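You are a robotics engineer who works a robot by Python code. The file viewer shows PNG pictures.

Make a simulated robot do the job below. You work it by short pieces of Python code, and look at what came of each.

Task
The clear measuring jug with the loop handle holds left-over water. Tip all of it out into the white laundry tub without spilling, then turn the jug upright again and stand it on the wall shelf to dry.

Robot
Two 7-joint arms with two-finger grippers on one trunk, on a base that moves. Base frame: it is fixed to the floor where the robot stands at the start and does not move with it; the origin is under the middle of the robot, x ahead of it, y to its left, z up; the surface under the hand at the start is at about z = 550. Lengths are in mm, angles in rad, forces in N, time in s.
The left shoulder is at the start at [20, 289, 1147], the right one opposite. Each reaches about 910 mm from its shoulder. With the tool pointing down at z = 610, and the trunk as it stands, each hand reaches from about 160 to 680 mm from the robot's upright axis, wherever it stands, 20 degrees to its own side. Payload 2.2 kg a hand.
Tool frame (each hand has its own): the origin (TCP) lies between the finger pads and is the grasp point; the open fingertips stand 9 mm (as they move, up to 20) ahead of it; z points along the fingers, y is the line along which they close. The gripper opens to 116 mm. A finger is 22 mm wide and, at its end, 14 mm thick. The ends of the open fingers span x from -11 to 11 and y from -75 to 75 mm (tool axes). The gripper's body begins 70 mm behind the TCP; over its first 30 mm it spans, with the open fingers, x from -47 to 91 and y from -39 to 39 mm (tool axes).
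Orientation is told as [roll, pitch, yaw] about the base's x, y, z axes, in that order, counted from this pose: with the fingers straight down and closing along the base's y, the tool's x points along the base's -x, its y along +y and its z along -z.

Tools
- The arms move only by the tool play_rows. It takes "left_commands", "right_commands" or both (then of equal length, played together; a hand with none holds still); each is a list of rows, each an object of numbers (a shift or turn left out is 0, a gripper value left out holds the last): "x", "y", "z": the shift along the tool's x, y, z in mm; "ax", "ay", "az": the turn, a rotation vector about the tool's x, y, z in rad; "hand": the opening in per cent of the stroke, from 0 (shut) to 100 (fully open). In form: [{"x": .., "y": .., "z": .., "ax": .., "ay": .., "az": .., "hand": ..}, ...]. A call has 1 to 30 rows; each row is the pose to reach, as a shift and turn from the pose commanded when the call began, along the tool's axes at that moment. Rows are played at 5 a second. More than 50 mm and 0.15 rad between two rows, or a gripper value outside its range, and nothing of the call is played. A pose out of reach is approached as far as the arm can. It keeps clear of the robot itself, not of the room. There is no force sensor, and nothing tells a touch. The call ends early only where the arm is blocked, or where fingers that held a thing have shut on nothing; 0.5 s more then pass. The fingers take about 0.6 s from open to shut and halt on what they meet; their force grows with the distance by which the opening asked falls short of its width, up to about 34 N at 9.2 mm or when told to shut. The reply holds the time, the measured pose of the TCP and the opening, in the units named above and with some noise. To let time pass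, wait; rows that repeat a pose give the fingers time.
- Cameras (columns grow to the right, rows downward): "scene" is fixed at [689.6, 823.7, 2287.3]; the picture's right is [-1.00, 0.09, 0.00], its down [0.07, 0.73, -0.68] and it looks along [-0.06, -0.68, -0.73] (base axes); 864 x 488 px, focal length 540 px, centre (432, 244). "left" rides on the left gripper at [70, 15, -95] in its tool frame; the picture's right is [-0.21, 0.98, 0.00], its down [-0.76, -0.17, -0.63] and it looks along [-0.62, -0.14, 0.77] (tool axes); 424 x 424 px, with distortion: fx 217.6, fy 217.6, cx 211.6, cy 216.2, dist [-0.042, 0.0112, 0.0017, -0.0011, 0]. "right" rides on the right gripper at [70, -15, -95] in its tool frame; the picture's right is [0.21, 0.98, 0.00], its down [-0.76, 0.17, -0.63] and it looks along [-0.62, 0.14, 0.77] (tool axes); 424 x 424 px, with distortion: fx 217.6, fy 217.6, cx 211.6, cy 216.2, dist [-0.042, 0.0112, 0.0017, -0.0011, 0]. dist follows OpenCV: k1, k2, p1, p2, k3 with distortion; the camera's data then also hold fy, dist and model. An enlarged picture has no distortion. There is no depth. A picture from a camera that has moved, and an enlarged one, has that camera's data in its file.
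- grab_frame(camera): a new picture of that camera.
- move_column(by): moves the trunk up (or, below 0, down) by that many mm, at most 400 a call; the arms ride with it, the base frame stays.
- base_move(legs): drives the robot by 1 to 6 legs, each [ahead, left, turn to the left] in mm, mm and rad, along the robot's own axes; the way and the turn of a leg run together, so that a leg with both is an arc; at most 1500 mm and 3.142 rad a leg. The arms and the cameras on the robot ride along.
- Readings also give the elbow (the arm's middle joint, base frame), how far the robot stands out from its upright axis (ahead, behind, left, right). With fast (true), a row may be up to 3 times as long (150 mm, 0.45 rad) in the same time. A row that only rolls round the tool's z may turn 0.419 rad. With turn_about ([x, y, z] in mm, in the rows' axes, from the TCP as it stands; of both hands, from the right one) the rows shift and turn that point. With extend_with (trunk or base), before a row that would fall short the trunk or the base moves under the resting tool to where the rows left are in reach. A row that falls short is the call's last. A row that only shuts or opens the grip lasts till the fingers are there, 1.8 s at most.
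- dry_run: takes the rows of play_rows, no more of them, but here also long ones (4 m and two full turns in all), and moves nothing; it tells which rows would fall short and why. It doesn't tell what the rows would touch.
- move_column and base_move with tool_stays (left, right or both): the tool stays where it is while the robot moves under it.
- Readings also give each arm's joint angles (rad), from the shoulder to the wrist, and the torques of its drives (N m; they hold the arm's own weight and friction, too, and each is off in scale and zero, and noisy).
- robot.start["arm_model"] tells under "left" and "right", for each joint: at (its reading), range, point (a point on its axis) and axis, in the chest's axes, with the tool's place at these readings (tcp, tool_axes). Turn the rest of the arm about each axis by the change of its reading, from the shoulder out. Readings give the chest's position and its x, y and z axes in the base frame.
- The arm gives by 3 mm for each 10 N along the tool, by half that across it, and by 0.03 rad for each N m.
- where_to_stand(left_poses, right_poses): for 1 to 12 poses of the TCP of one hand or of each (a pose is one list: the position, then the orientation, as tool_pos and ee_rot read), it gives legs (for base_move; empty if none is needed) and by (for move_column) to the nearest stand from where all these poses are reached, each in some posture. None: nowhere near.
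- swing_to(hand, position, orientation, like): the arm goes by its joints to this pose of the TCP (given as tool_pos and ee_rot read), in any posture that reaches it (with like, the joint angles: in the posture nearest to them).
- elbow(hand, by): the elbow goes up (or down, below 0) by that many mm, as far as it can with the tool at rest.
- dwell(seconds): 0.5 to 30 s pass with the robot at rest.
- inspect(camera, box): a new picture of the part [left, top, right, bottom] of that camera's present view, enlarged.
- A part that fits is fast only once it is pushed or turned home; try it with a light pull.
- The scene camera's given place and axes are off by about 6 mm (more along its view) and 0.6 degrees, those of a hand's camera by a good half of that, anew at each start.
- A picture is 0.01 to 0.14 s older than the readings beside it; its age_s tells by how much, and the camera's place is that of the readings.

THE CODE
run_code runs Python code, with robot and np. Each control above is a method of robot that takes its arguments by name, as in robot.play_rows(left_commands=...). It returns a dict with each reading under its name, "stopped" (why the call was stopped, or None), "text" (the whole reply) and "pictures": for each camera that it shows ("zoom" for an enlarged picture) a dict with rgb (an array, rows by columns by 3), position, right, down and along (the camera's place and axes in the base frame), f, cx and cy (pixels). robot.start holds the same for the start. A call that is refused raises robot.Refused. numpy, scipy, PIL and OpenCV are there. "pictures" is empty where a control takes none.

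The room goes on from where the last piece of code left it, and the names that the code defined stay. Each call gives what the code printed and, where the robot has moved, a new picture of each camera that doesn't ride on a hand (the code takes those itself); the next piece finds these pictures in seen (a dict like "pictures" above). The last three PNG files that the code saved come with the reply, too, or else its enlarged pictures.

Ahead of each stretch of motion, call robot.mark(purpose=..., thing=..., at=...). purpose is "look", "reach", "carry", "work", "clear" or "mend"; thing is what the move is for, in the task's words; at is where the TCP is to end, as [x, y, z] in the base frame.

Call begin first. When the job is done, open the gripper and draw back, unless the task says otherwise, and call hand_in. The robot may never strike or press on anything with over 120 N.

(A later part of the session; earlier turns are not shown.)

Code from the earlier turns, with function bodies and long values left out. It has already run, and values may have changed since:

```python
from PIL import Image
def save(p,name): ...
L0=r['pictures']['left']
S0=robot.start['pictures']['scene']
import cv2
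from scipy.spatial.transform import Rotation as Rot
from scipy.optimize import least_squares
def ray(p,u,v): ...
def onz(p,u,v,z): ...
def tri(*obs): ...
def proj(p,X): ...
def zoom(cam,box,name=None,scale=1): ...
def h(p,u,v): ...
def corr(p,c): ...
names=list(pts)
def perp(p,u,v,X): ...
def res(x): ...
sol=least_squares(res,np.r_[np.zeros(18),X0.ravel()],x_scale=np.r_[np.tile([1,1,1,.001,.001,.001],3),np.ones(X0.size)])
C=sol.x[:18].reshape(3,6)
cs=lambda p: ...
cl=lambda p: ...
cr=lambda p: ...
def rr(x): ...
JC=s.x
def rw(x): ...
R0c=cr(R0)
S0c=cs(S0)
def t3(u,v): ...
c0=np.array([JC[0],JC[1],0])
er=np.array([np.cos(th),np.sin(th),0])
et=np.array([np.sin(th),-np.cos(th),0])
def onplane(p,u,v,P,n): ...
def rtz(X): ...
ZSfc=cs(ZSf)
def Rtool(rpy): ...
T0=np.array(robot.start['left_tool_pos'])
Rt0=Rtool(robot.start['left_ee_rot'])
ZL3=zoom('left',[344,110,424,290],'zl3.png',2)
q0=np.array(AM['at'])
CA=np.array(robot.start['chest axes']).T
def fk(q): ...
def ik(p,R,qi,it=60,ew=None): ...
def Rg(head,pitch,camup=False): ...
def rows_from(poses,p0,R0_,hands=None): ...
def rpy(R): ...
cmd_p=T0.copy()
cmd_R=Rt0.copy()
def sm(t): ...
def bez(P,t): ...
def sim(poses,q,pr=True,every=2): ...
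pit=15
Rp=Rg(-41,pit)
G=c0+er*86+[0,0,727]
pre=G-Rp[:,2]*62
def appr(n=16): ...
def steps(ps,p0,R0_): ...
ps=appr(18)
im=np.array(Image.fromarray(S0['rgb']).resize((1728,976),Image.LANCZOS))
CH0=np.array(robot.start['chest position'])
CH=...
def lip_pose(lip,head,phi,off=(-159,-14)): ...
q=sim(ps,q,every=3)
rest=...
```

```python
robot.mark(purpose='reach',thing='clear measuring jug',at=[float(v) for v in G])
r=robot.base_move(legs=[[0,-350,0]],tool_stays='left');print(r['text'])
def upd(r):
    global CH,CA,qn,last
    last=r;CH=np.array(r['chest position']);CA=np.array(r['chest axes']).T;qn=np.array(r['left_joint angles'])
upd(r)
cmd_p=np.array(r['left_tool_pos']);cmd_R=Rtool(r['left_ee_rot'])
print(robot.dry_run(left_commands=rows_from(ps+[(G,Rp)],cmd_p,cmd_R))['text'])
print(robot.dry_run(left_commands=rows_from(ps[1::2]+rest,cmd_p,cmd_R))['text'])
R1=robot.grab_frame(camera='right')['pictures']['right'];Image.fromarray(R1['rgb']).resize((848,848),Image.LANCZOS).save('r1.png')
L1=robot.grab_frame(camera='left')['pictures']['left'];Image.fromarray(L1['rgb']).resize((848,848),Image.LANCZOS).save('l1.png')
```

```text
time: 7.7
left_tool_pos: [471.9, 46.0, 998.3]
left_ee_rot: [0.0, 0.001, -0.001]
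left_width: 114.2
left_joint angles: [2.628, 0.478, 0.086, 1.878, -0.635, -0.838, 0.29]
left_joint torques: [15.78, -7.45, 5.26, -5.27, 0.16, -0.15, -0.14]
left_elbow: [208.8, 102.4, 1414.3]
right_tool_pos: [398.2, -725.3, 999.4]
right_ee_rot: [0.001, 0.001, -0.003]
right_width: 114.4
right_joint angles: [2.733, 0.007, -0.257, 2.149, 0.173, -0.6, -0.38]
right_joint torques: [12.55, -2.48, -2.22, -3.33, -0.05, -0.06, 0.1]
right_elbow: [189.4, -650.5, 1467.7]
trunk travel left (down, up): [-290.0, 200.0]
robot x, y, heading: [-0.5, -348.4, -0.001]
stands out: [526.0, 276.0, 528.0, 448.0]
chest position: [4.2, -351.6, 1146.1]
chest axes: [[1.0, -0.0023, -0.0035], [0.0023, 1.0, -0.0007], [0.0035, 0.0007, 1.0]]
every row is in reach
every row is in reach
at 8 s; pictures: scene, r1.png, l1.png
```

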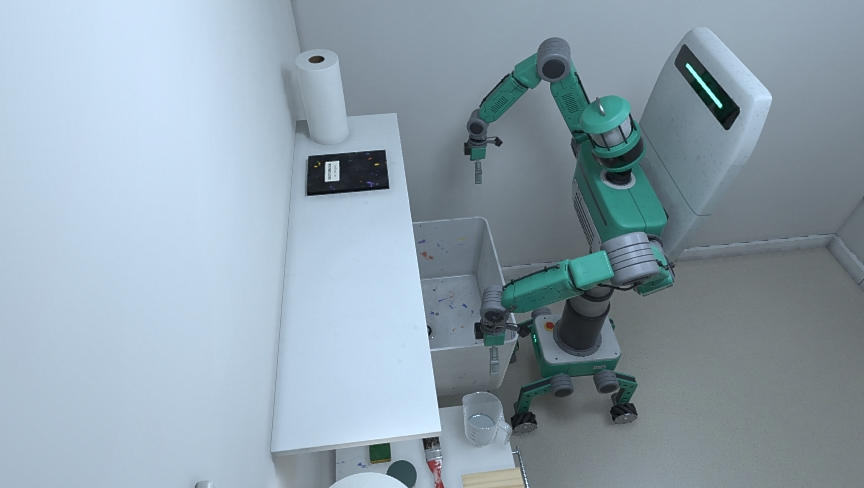

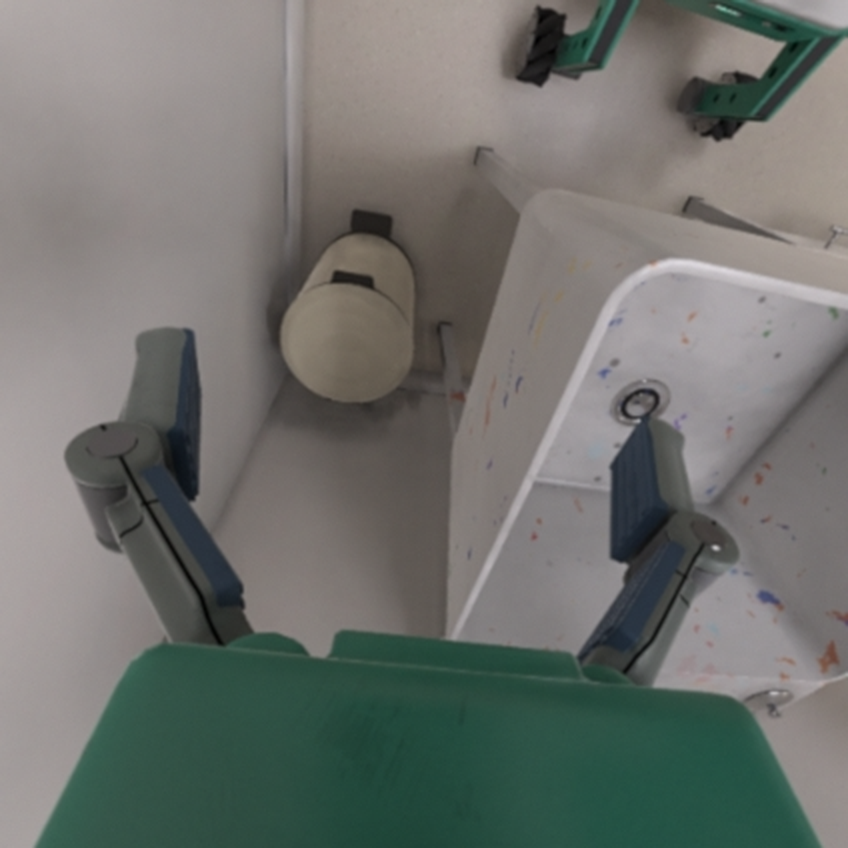

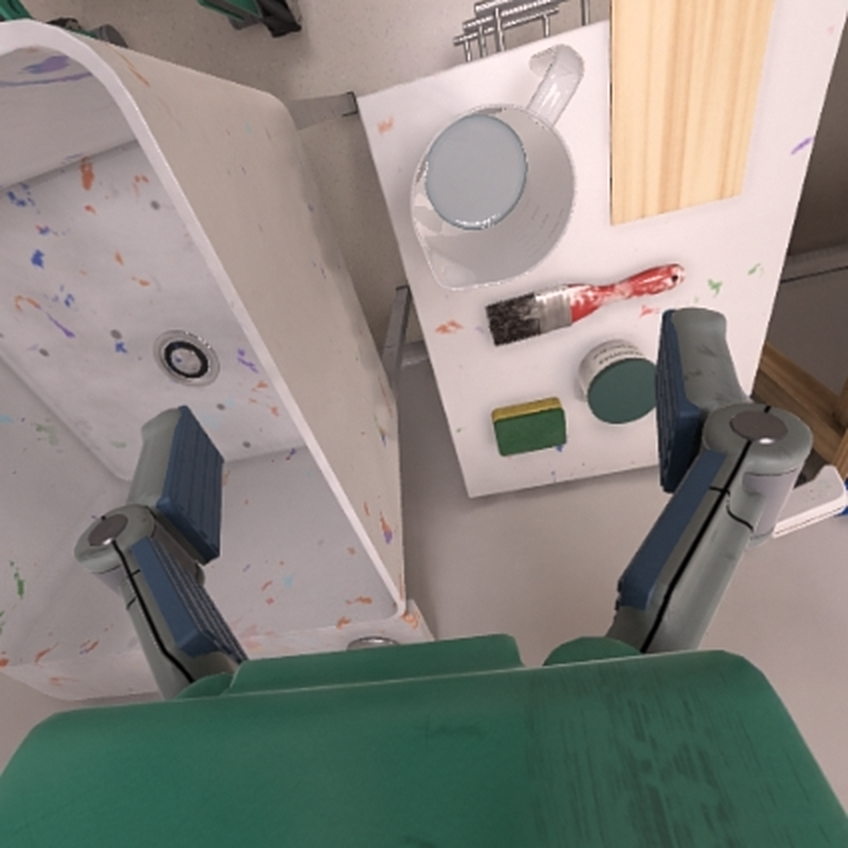

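```python
def play(poses,hands=None,**kw):
    global cmd_p,cmd_R
    r=robot.play_rows(left_commands=rows_from(poses,cmd_p,cmd_R,hands),**kw)
    upd(r)
    if r['stopped']: 
        print('STOPPED',r['text']);cmd_p=np.array(r['left_tool_pos']);cmd_R=Rtool(r['left_ee_rot'])
    else:
        cmd_p=np.array(poses[-1][0],float);cmd_R=poses[-1][1]
        print('\n'.join(l for l in r['text'].split('\n') if not l.startswith('right_')))
        print('err',(np.array(r['left_tool_pos'])-cmd_p).round(1),Rot.from_matrix(cmd_R.T@Rtool(r['left_ee_rot'])).as_rotvec().round(3))
    return r
def grab(cam,name=None):
    p=robot.grab_frame(camera=cam)['pictures'][cam]
    if name: Image.fromarray(p['rgb']).resize((848,848),Image.LANCZOS).save(name)
    return p
robot.mark(purpose='reach',thing='clear measuring jug',at=[float(v) for v in G])
r=play(ps,[None]*4+[48]*(len(ps)-4))
L2=grab('left','l2.png')
ZS4=zoom('scene',[450,370,600,470],'zs4.png')
```

```text
time: 14.4
left_tool_pos: [371.6, 189.0, 745.5]
left_ee_rot: [-0.002, -1.31, -0.716]
left_width: 53.6
left_joint angles: [2.553, 2.203, 0.227, 1.518, -0.525, -0.866, -1.918]
left_joint torques: [3.7, -15.65, 8.98, 5.6, 0.99, -0.48, -0.1]
left_elbow: [-68.3, 235.8, 955.3]
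left joints allow a turn about the tool's z of: [1.396, -5.585]
trunk travel left (down, up): [-290.0, 200.0]
robot x, y, heading: [-0.5, -348.3, -0.001]
stands out: [456.0, 276.0, 730.0, 448.0]
chest position: [1.8, -348.7, 1145.1]
chest axes: [[1.0, -0.0022, -0.002], [0.0022, 1.0, -0.0022], [0.002, 0.0022, 1.0]]
err [-0.4 -2.   2.5] [ 0.002 -0.001  0.   ]
at 14 s; pictures: scene, l2.png, zs4.png
```

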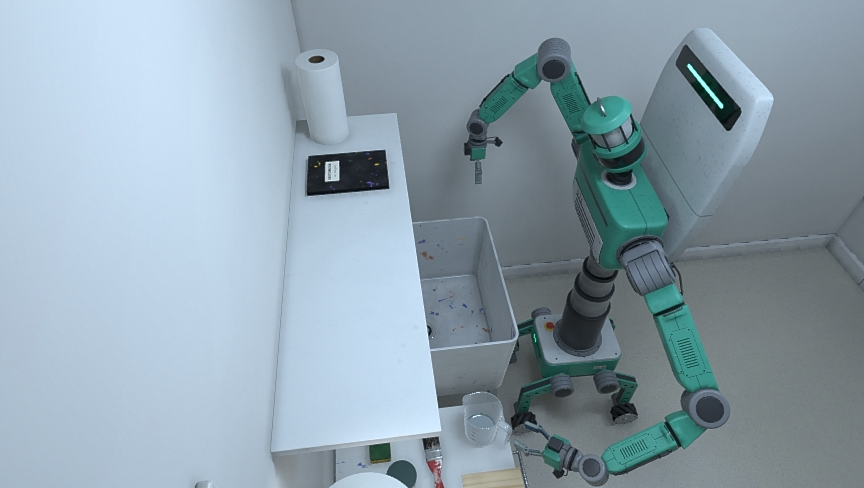

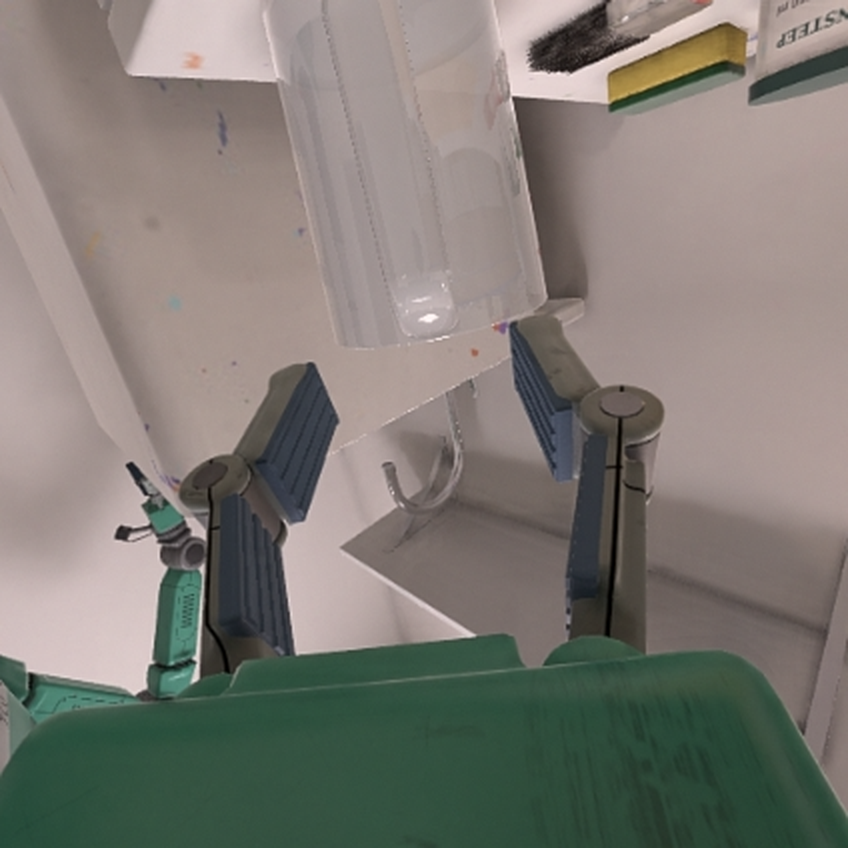

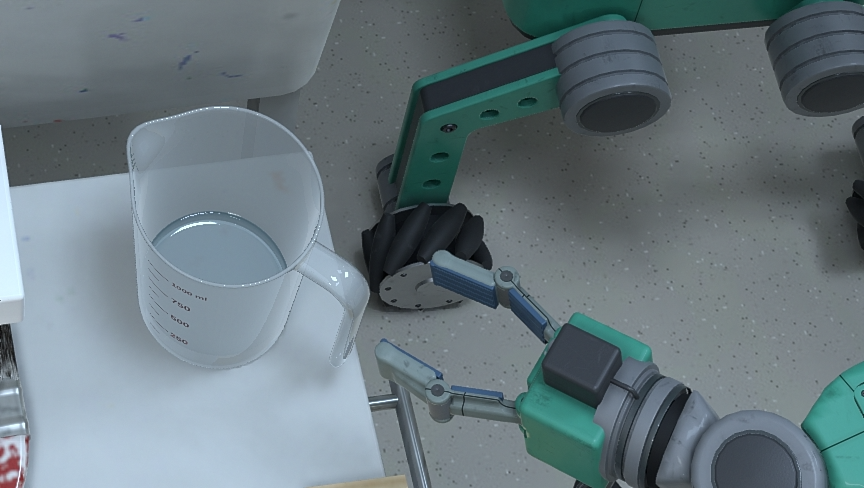

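```python
Ct=np.r_[Rt0.T@C[1,:3],Rt0.T@C[1,3:]]
def clh(p,rd=None):
    R=Rtool((rd or last)['left_ee_rot']);return corr(p,np.r_[R@Ct[:3],R@Ct[3:]])
rd2=last
ZL4=zoom('left',[110,70,330,290]);ZL4c=clh(ZL4);L2c=clh(L2)
ZL5=zoom('left',[160,180,270,290],'zl5.png',2);ZL5c=clh(ZL5)
ang=np.linspace(0,2*np.pi,60)
def jug_model():
    rim=c0+59*(np.outer(np.cos(ang),er)+np.outer(np.sin(ang),et))+[0,0,744.7]
    base=c0+50.5*(np.outer(np.cos(ang),er)+np.outer(np.sin(ang),et))+[0,0,601]
    hc=[(58,732),(72,734),(83,733),(91,727),(95,718),(95.5,700),(93,622)]
    hs=[np.array([c0+er*r+et*t+[0,0,z] for r,z in hc]) for t in(-11,11)]
    return [rim,base]+hs
def overlay(p,curves,name,sc=2,cols=None):
    im=np.array(Image.fromarray(p['rgb']).resize((p['rgb'].shape[1]*sc,p['rgb'].shape[0]*sc),Image.LANCZOS))
    for i,c in enumerate(curves):
        P=(proj(p,c)+.5)*sc-.5
        cv2.polylines(im,[(P*16).astype(np.int32)],False,(255,0,0) if i<4 else (0,255,0),1,cv2.LINE_AA,4)
    Image.fromarray(im).save(name)
def pads(w,z0=-25,z1=20):
    T=np.array(last['left_tool_pos']);R=Rtool(last['left_ee_rot'])
    return [T+np.array([[11,s*w/2,z0],[11,s*w/2,z1],[-11,s*w/2,z1],[-11,s*w/2,z0],[11,s*w/2,z0]])@R.T for s in(-1,1)]
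overlay(ZL4c,jug_model()+pads(53.6),'o1.png')
overlay(cs(ZS4),jug_model()+pads(53.6),'o2.png')
print('shelf far corner underside/top',tri(h(L2c,341,547),(ZSfc,580,210)))
```

```text
shelf far corner underside/top (array([ 684.4, -588.3, 1352.7]), [3.9, 3.9])
at 14 s; pictures: zl5.png, o1.png, o2.png
```

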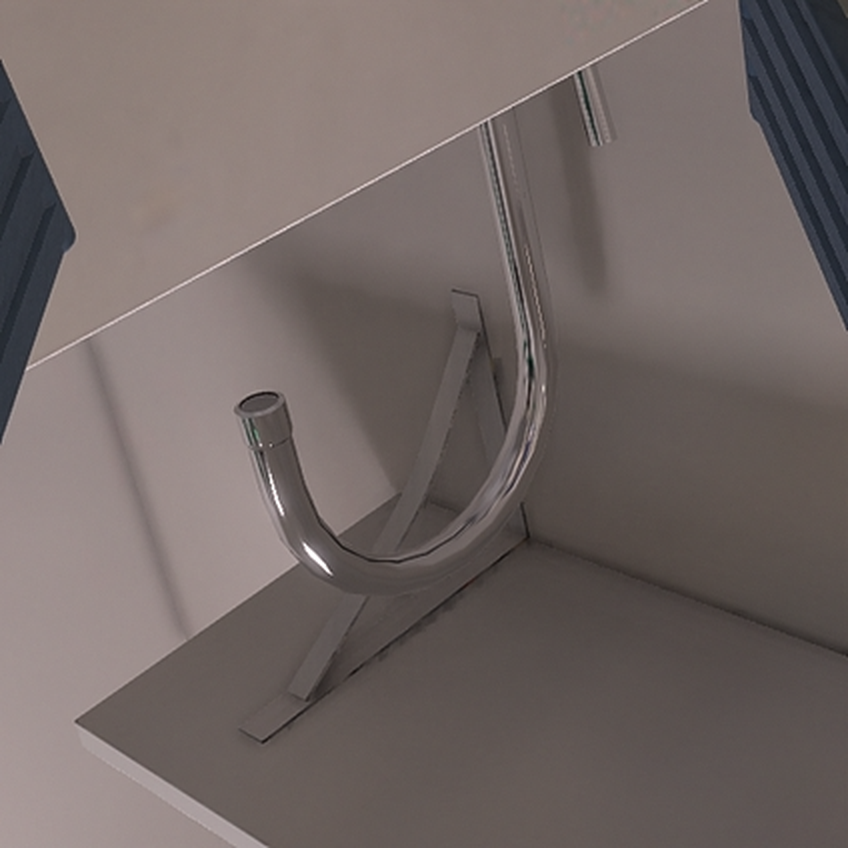

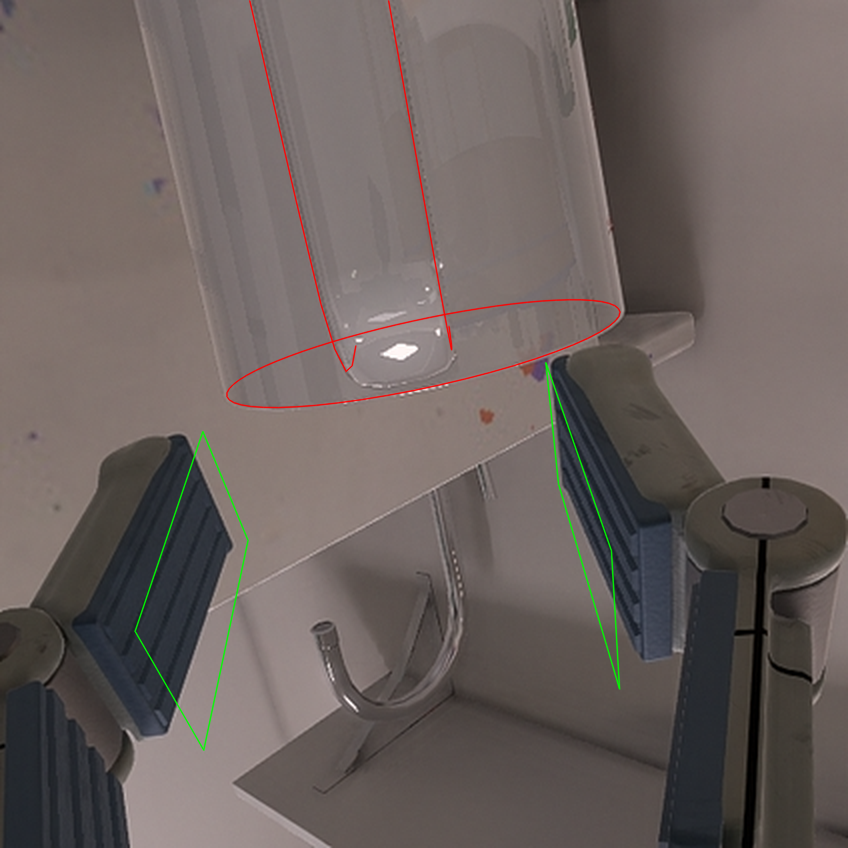

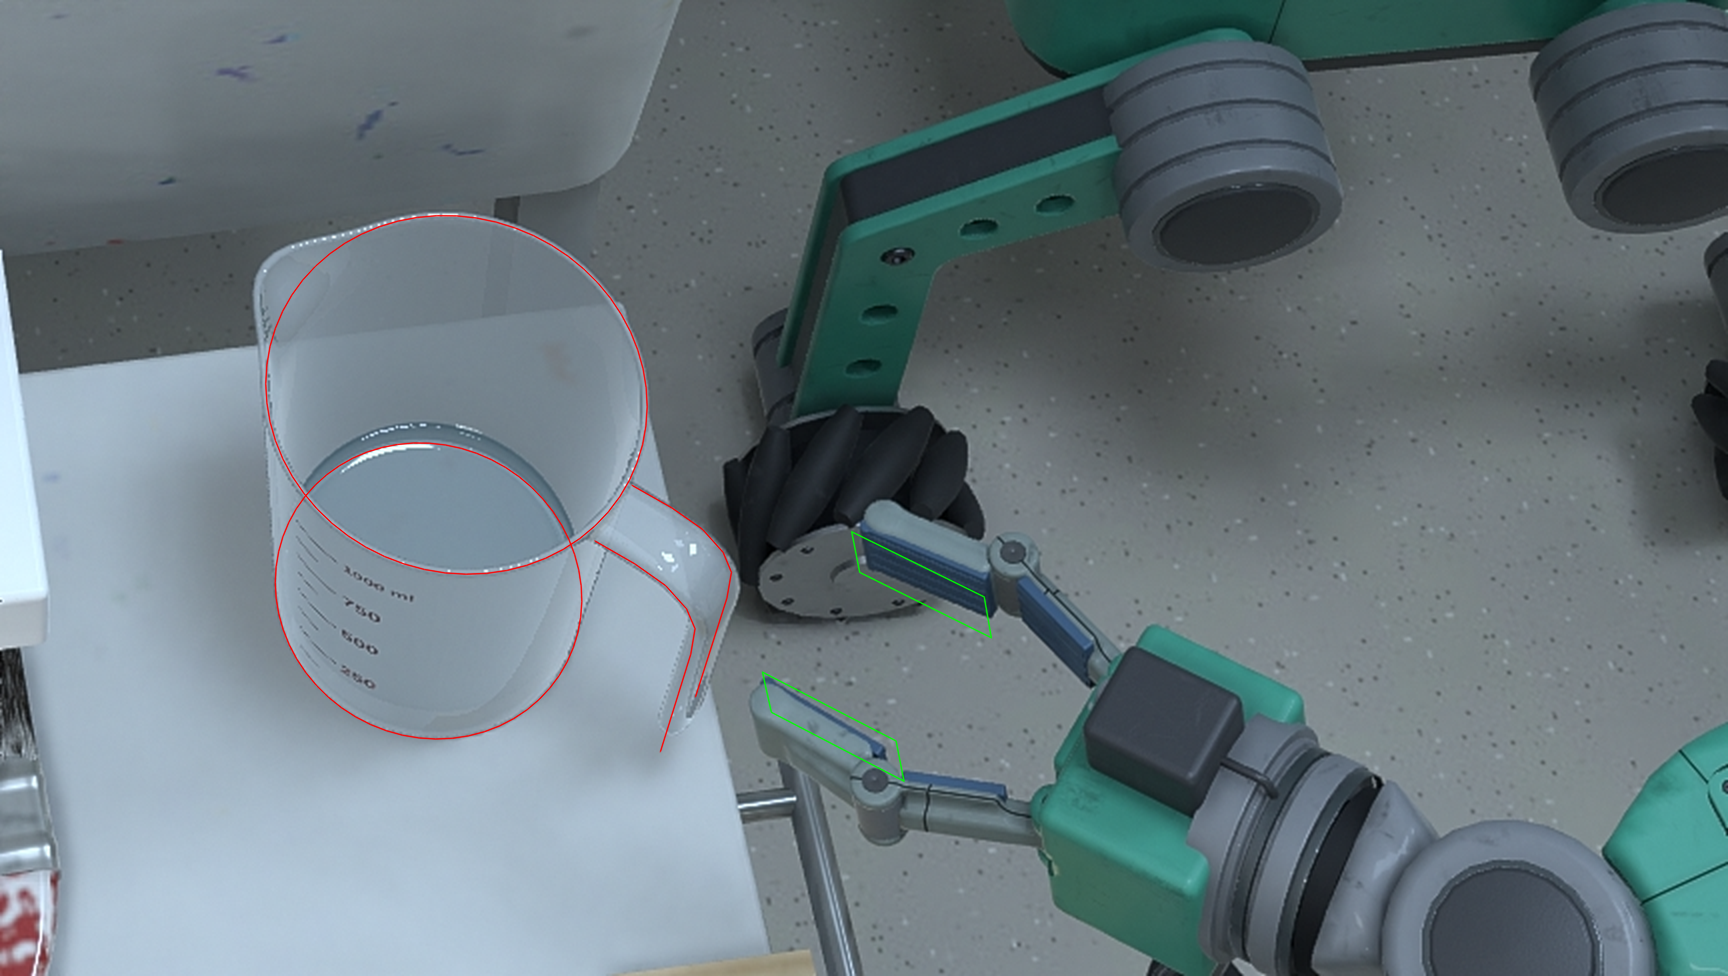

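```python
print('shelf top corner',tri(h(ZL5c,79,742),(ZSfc,580,210)))
err=np.array(last['left_tool_pos'])-cmd_p
Gc=c0+er*84+[0,0,727.5]-err+1.5*Rp[:,1]
p0=cmd_p.copy()
lat=((Gc-p0)@Rp[:,1])*Rp[:,1]
pp=[(p0+(Gc-p0-lat)*s+lat*min(1,s*2),Rp) for s in(.15,.42,.7,.9,1)]
robot.mark(purpose='reach',thing='clear measuring jug',at=[float(v) for v in Gc])
r=play(pp+[(Gc,Rp)],[None,None,None,42,36,0])
rd3=last
ZL6=zoom('left',[110,90,330,310]);overlay(clh(ZL6),jug_model(),'o1.png')
ZS5=zoom('scene',[450,380,560,460]);overlay(cs(ZS5),jug_model()[:2],'o2.png')
```

```text
shelf top corner (array([ 679.6, -579.4, 1360.8]), [1.3, 1.3])
time: 16.8
left_tool_pos: [420.2, 149.9, 726.1]
left_ee_rot: [-0.002, -1.308, -0.716]
left_width: 21.3
left_joint angles: [2.758, 2.22, 0.035, 1.491, -0.579, -0.773, -1.887]
left_joint torques: [5.11, -15.64, 8.42, 6.54, 0.77, -0.62, -0.11]
left_elbow: [-31.3, 226.6, 931.5]
left joints allow a turn about the tool's z of: [1.396, -5.411]
trunk travel left (down, up): [-290.0, 200.0]
robot x, y, heading: [-0.5, -348.3, -0.001]
stands out: [456.0, 276.0, 691.0, 448.0]
chest position: [2.2, -348.8, 1145.1]
chest axes: [[1.0, -0.0022, -0.0024], [0.0022, 1.0, -0.0021], [0.0024, 0.0021, 1.0]]
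err [ 0.1 -3.6  1.1] [0.002 0.001 0.   ]
at 17 s; pictures: scene, o1.png, o2.png
```

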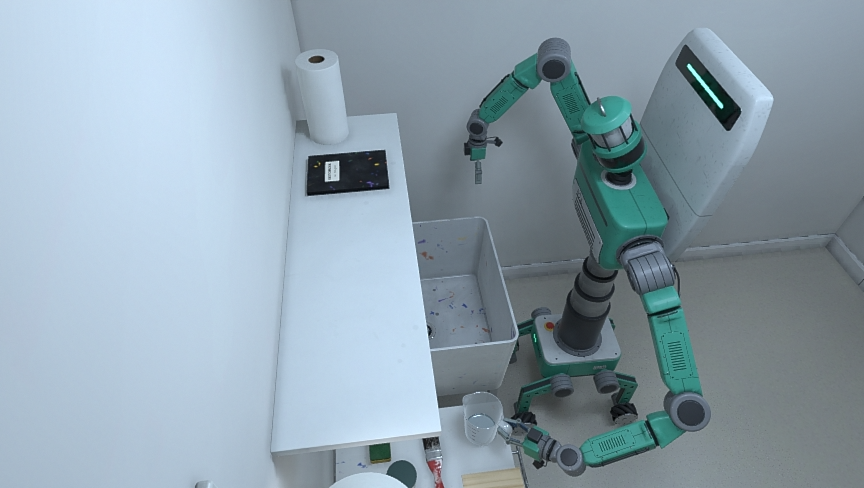

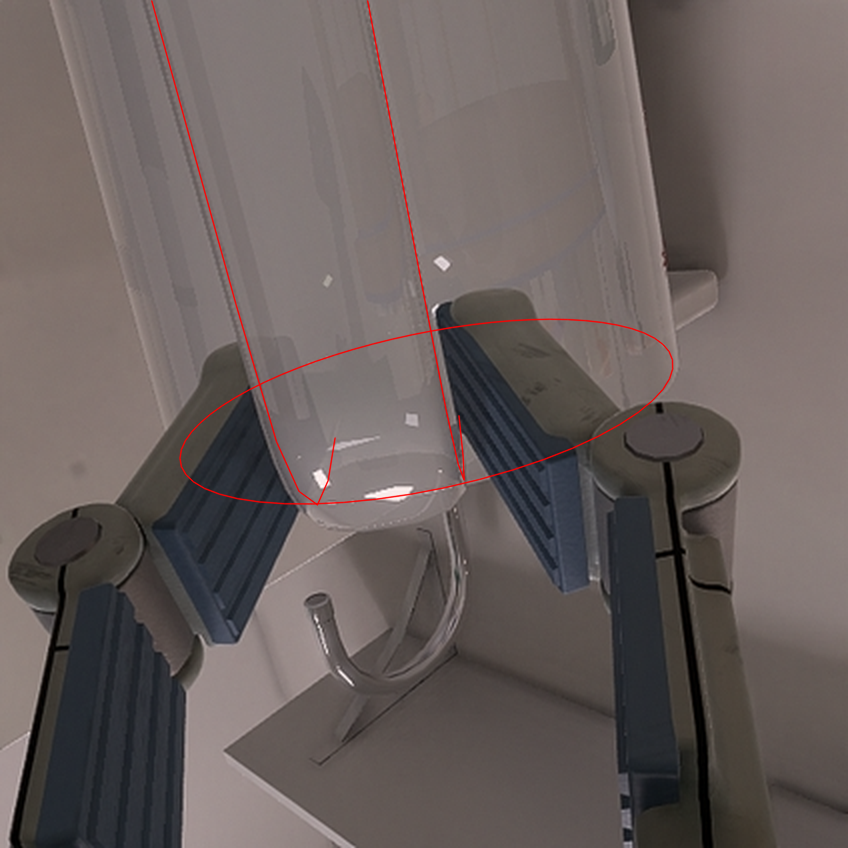

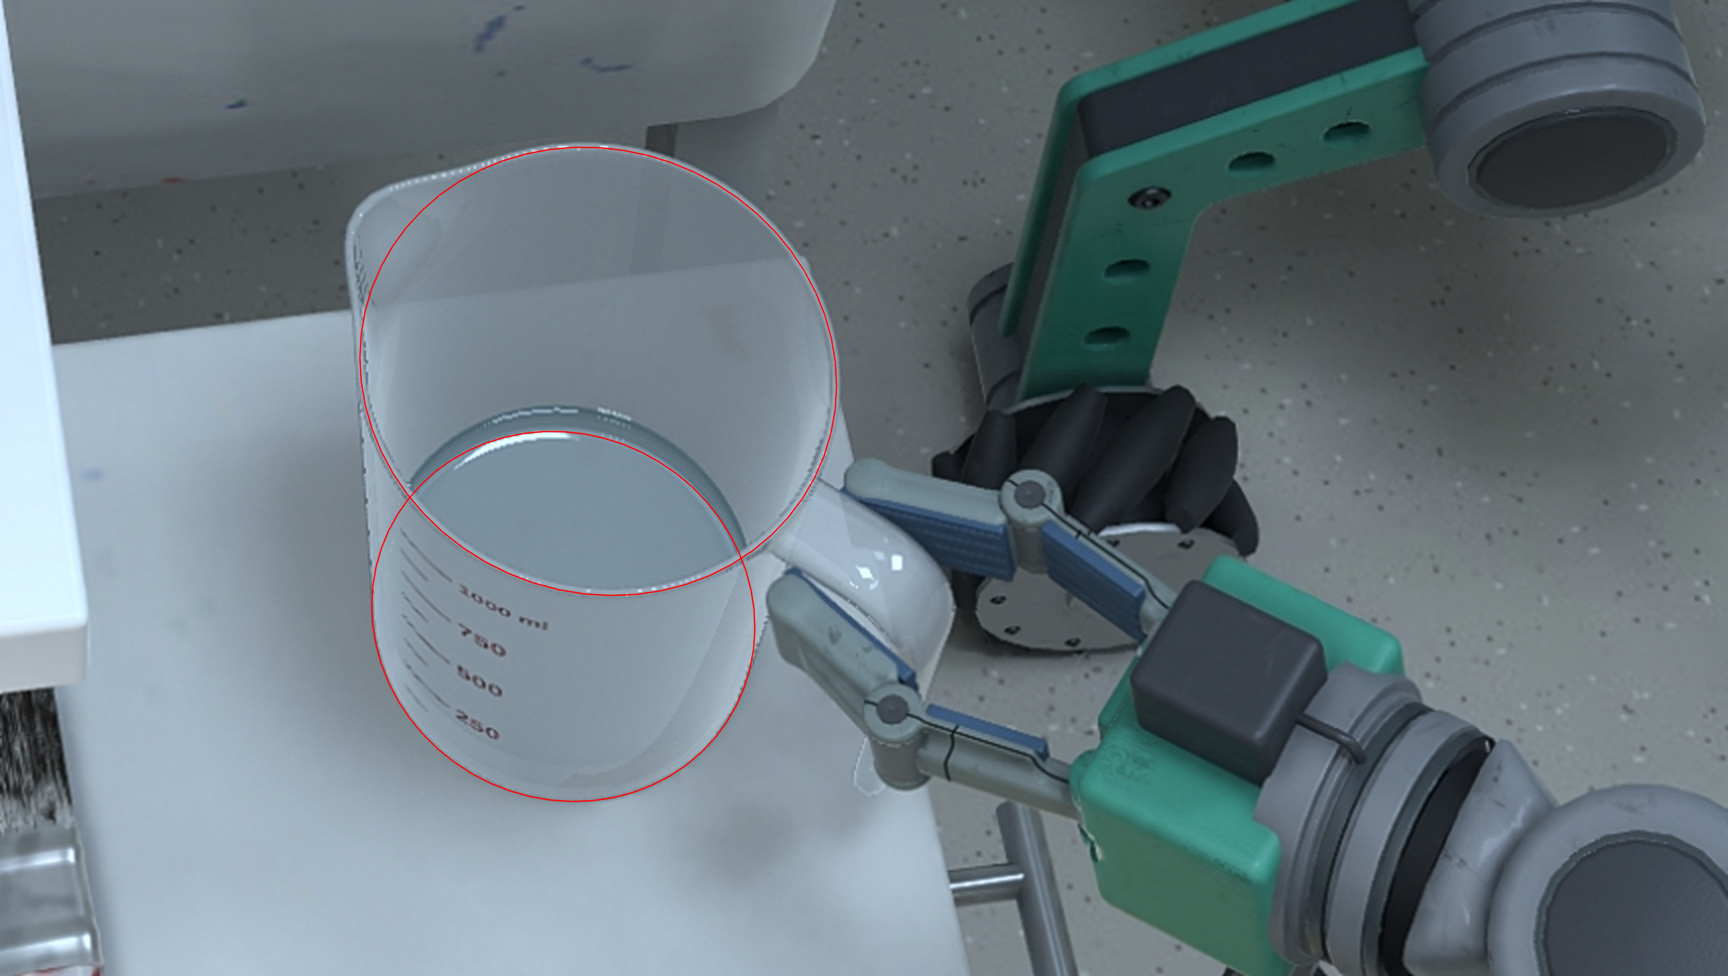

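```python
G2=Gc+er*7+[0,0,-9]
robot.mark(purpose='mend',thing='clear measuring jug',at=[float(v) for v in G2])
r=play([(Gc,Rp),(Gc+(G2-Gc)*.6,Rp),(G2,Rp),(G2,Rp)],[29,None,None,0])
rd4=last
ZL7=zoom('left',[110,90,330,310]);overlay(clh(ZL7),jug_model(),'o1.png')
L4=grab('left','l4.png')
ZS6=zoom('scene',[450,380,560,460]);overlay(cs(ZS6),jug_model()[:2],'o2.png')
```

```text
time: 18.9
left_tool_pos: [414.7, 154.4, 717.9]
left_ee_rot: [-0.011, -1.309, -0.707]
left_width: 11.6
left_joint angles: [2.761, 2.232, 0.033, 1.459, -0.576, -0.798, -1.908]
left_joint torques: [5.27, -16.46, 8.62, 6.32, 0.95, -0.46, -0.07]
left_elbow: [-34.8, 225.6, 928.6]
left joints allow a turn about the tool's z of: [1.396, -5.411]
trunk travel left (down, up): [-290.0, 200.0]
robot x, y, heading: [-0.5, -348.3, -0.001]
stands out: [456.0, 276.0, 696.0, 448.0]
chest position: [2.1, -348.9, 1145.1]
chest axes: [[1.0, -0.0022, -0.0023], [0.0022, 1.0, -0.002], [0.0023, 0.002, 1.0]]
err [-0.1 -3.7  1.9] [ 0.003 -0.    -0.002]
at 19 s; pictures: scene, o1.png, l4.png, o2.png
```

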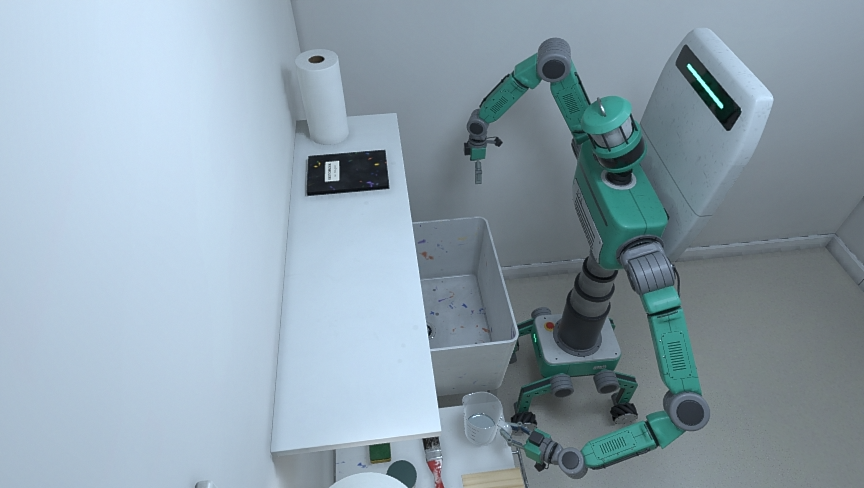

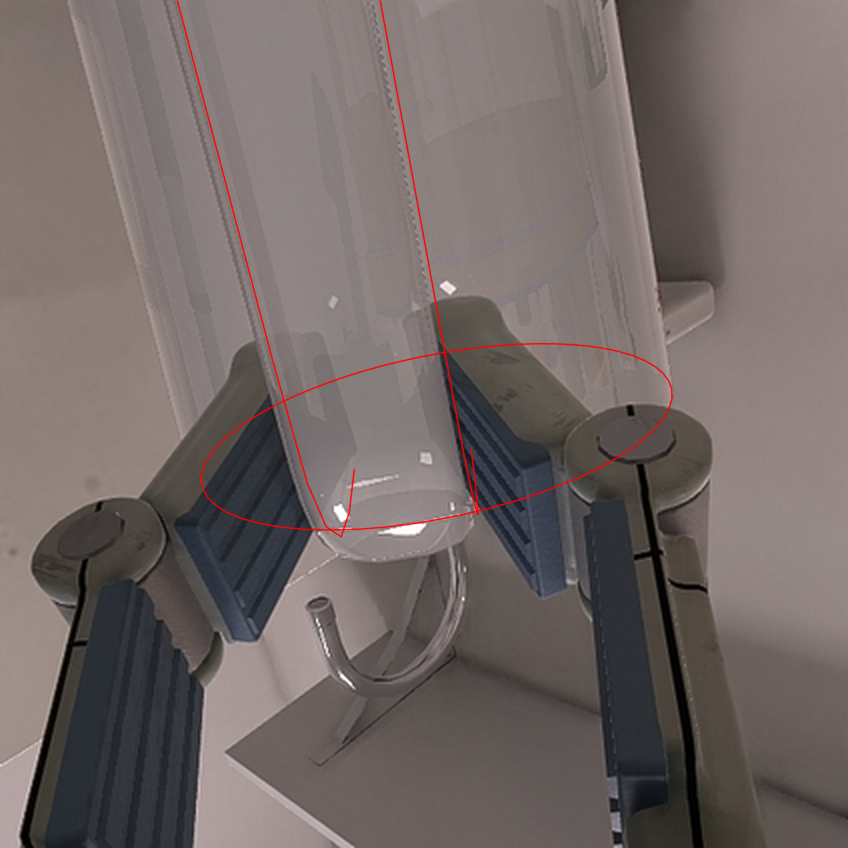

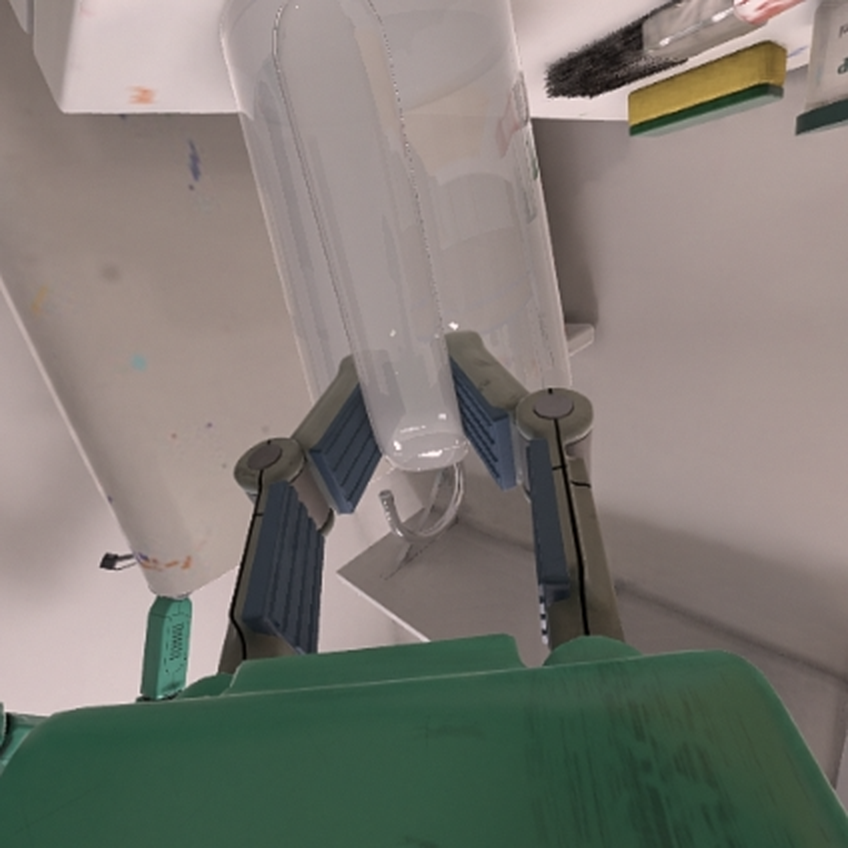

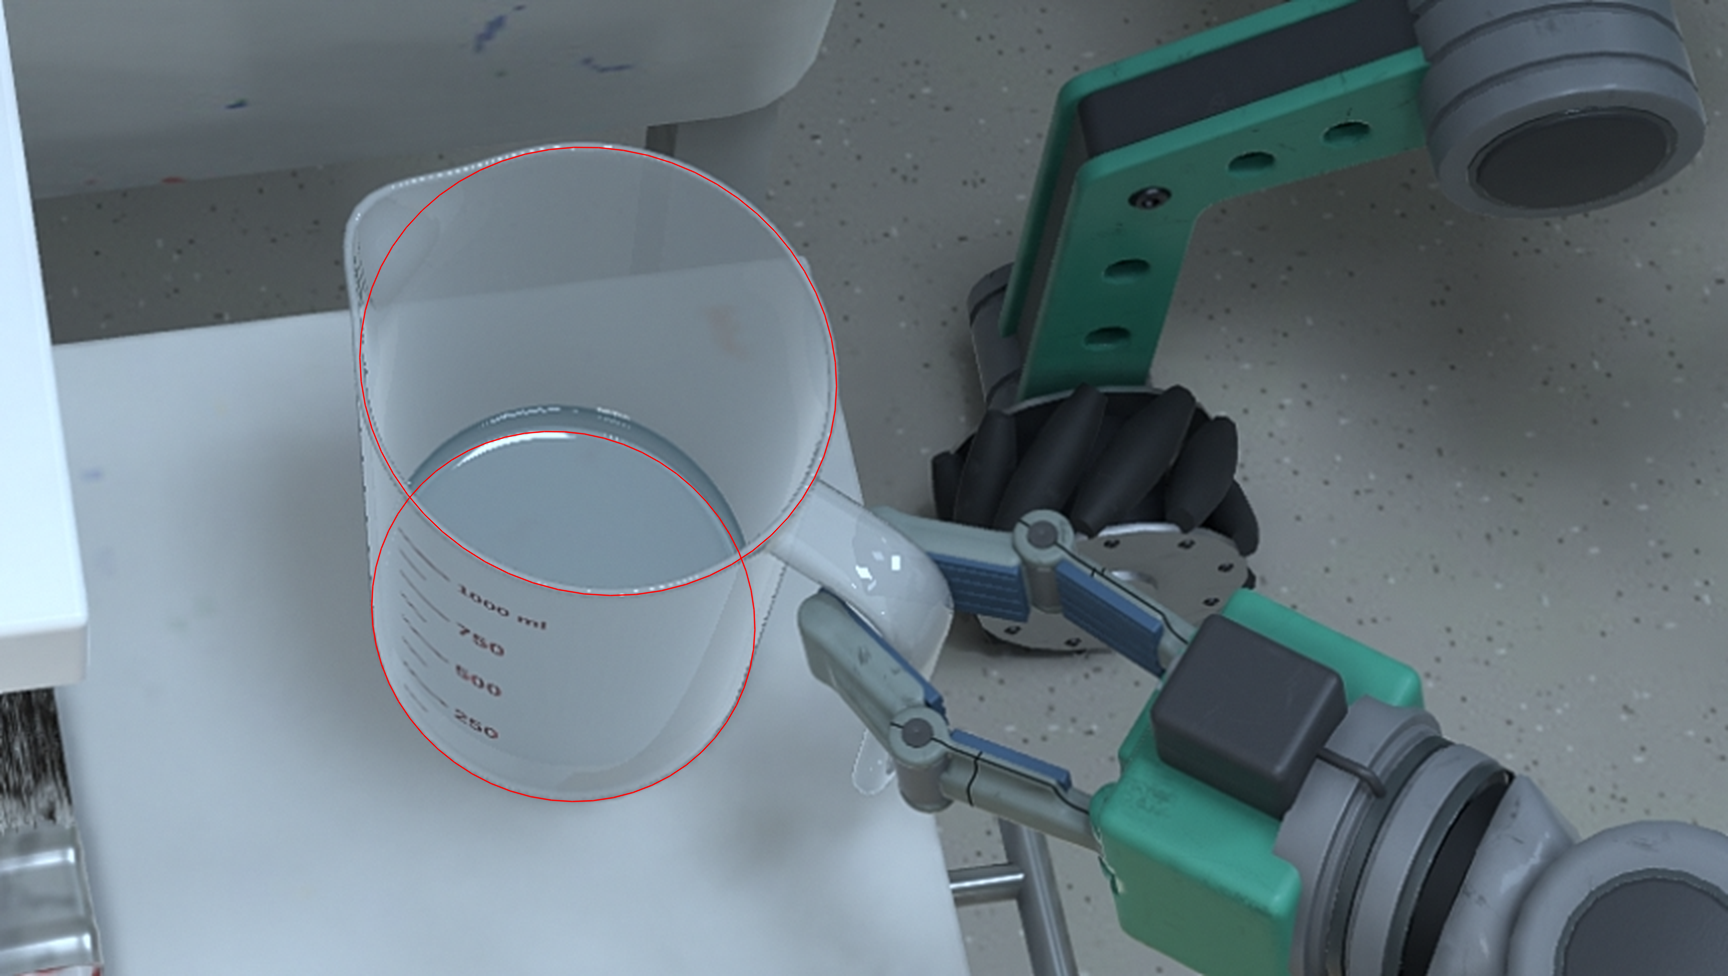

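```python
Tg=np.array(rd4['left_tool_pos']);Rgr=Rtool(rd4['left_ee_rot'])
JT=[(c-Tg)@Rgr for c in jug_model()]   # jug in tool frame
def held(rd=None,J=None):
    rd=rd or last;T=np.array(rd['left_tool_pos']);R=Rtool(rd['left_ee_rot'])
    return [T+c@R.T for c in (J or JT)]
robot.mark(purpose='carry',thing='clear measuring jug',at=[490.,-75.,1050.])
r=play([(G2+[0,0,z],Rp) for z in(5,18,40,65,85,95)])
ZL8=zoom('left',[110,90,330,310]);overlay(clh(ZL8),held(),'o1.png')
L5=grab('left','l5.png');rd5=last
ZS7=zoom('scene',[450,365,560,445]);overlay(cs(ZS7),held()[:2],'o2.png',1)
```

```text
time: 20.6
left_tool_pos: [415.3, 155.2, 813.0]
left_ee_rot: [-0.012, -1.307, -0.704]
left_width: 0.0
left_joint angles: [2.522, 2.075, 0.255, 1.716, -0.506, -0.679, -1.768]
left_joint torques: [6.57, -14.76, 10.39, 5.75, 1.12, -0.54, -0.13]
left_elbow: [-53.3, 259.5, 989.9]
left joints allow a turn about the tool's z of: [1.571, -5.934]
trunk travel left (down, up): [-290.0, 200.0]
robot x, y, heading: [-0.5, -348.3, -0.001]
stands out: [456.0, 276.0, 705.0, 448.0]
chest position: [2.4, -349.0, 1144.1]
chest axes: [[1.0, -0.0023, -0.0026], [0.0023, 1.0, -0.0025], [0.0026, 0.0024, 1.0]]
err [ 0.5 -2.9  2. ] [ 0.001  0.002 -0.003]
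at 21 s; pictures: scene, o1.png, l5.png, o2.png
```

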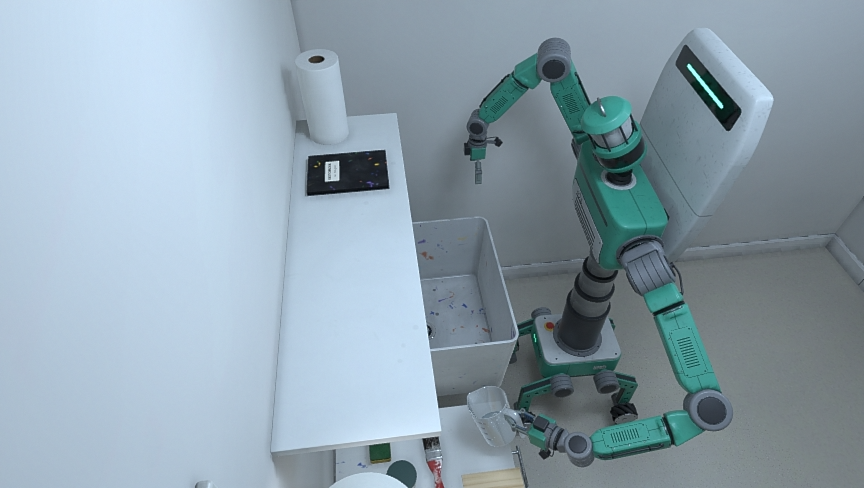

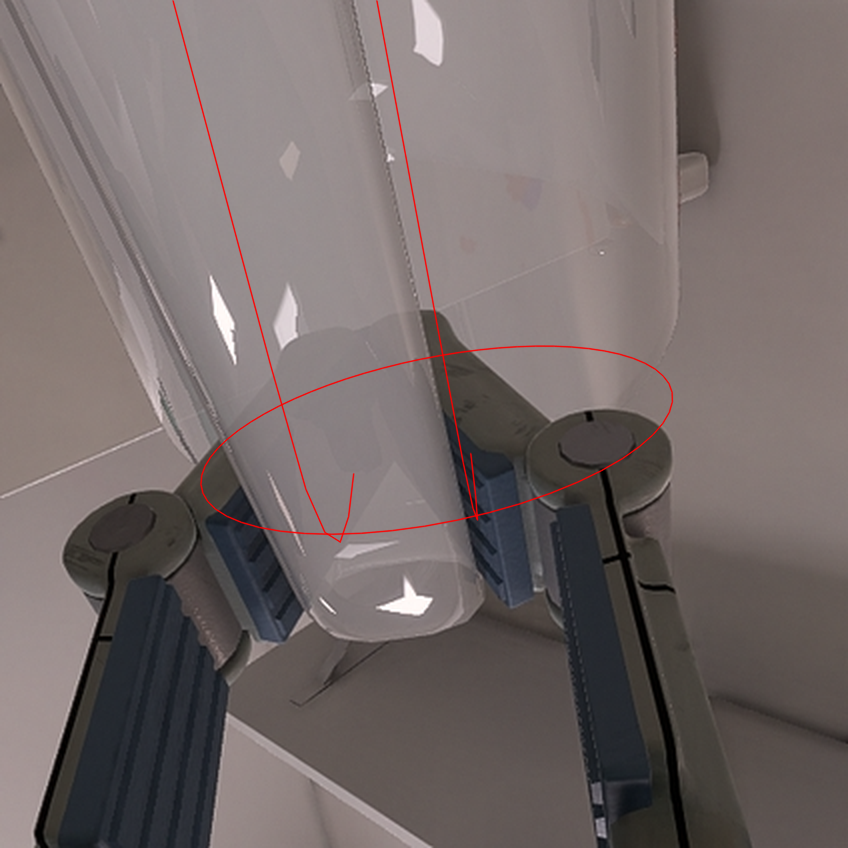

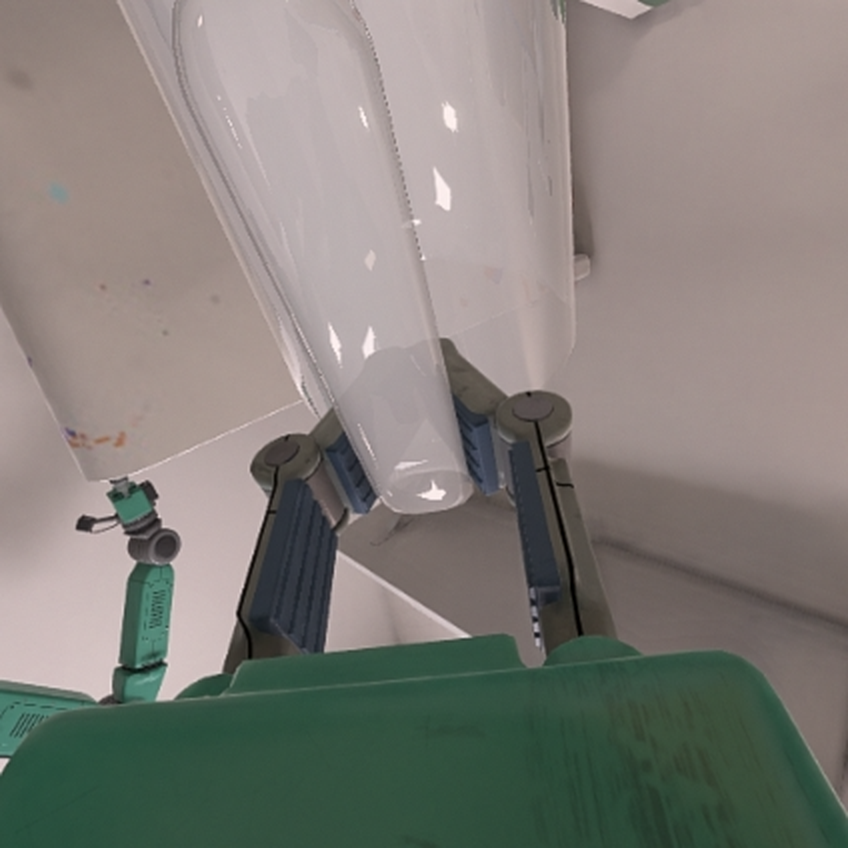

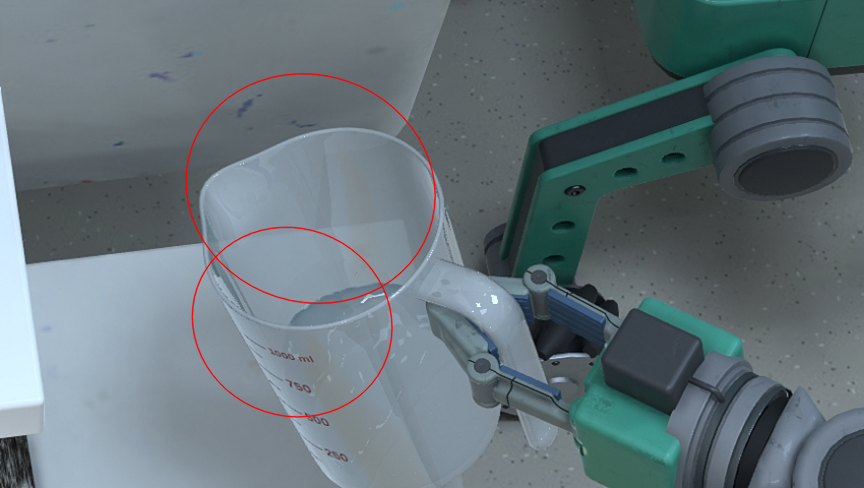

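```python
ZS8=zoom('scene',[450,375,560,460],'zs8.png');ZS8c=cs(ZS8);ZS7c=cs(ZS7)
Xs=dict(zip(names,sol.x[18:].reshape(-1,3)))
JB=np.array([JC[0],JC[1],600.])  # jug origin at start
def pose_pts(x,P): return (np.array(P)-JB)@Rot.from_rotvec(x[3:]).as_matrix().T+JB+x[:3]
a2=np.linspace(0,2*np.pi,720)
rimW=c0+59*(np.outer(np.cos(a2),er)+np.outer(np.sin(a2),et))+[0,0,744.7]
def dcurve(p,u,v,Cv):
    o,d=ray(p,u,v);return np.linalg.norm(np.cross(Cv-o,d),axis=1).min()
L5c=clh(L5,rd5);L4c=clh(L4,rd4)
hc=np.array([(95.5,705),(93,630)]);tt=np.linspace(0,1,200)[:,None]
edge=lambda t:(c0+er*hc[0,0]+et*t+[0,0,hc[0,1]])*(1-tt)+(c0+er*hc[1,0]+et*t+[0,0,hc[1,1]])*tt
def rf(x):
    r=[dcurve(ZS7c,u,v,pose_pts(x,rimW)) for u,v in[(345,128),(400,140),(432,175),(443,220),(425,272),(380,309),(300,327),(250,318),(218,290)]]
    for n,(u,v) in{'750':(298,386),'500':(316,420),'250':(336,455),'spout':(204,188)}.items(): r+=list(perp(ZS7c,u,v,pose_pts(x,Xs[n]))*(.3 if n=='spout' else 1))
    r+=[.5*dcurve(*h(L5c,u,v),pose_pts(x,edge(-11))) for u,v in[(215,175),(335,410)]]
    r+=[.5*dcurve(*h(L5c,u,v),pose_pts(x,edge(11))) for u,v in[(395,130),(448,380)]]
    return r
s=least_squares(rf,np.r_[-40,40,60,et*.45],x_scale=[1,1,1,.01,.01,.01]);x5=s.x
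print(x5.round(3),np.round(s.fun,1));Rj=Rot.from_rotvec(x5[3:])
print('tilt about et',np.degrees(x5[3:]@et),'roll',np.degrees(x5[3:]@er),'yaw',np.degrees(x5[5]))
M=[pose_pts(x5,c) for c in jug_model()];print('lowest',M[1][M[1][:,2].argmin()])
overlay(ZS8c,M,'o2.png');overlay(L5c,[M[0],M[2],M[3]],'o1.png')
T5=np.array(rd5['left_tool_pos']);R5=Rtool(rd5['left_ee_rot'])
JT5=[(c-T5)@R5 for c in M];print(((JT5[2]+JT5[3])/2).round(1))
```

```text
[-4.8896e+01  4.7375e+01  8.0802e+01  2.7300e-01  3.0100e-01  1.6000e-02] [ 0.1  0.2  1.4  0.1  1.4  0.4  1.2  0.2  0.1  0.6  0.2 -0.2 -0.1 -0.1
  0.  -0.1 -0.5  0.2  0.   0.4 -0.2  0.3  0.1  0.2  0.1]
tilt about et 23.272665829988707 roll -0.48128376606782575 yaw 0.9132231875972043
lowest [467.29881217 110.61896587 661.77033371]
[[-16.9   0.6  16.8]
 [-20.9   0.3   3.2]
 [-21.5   0.1  -7.8]
 [-16.7   0.  -16.6]
 [ -8.3   0.  -21.8]
 [  9.4   0.2 -24.9]
 [ 87.    0.8 -33.5]]
at 23 s; pictures: zs8.png, o2.png, o1.png
```

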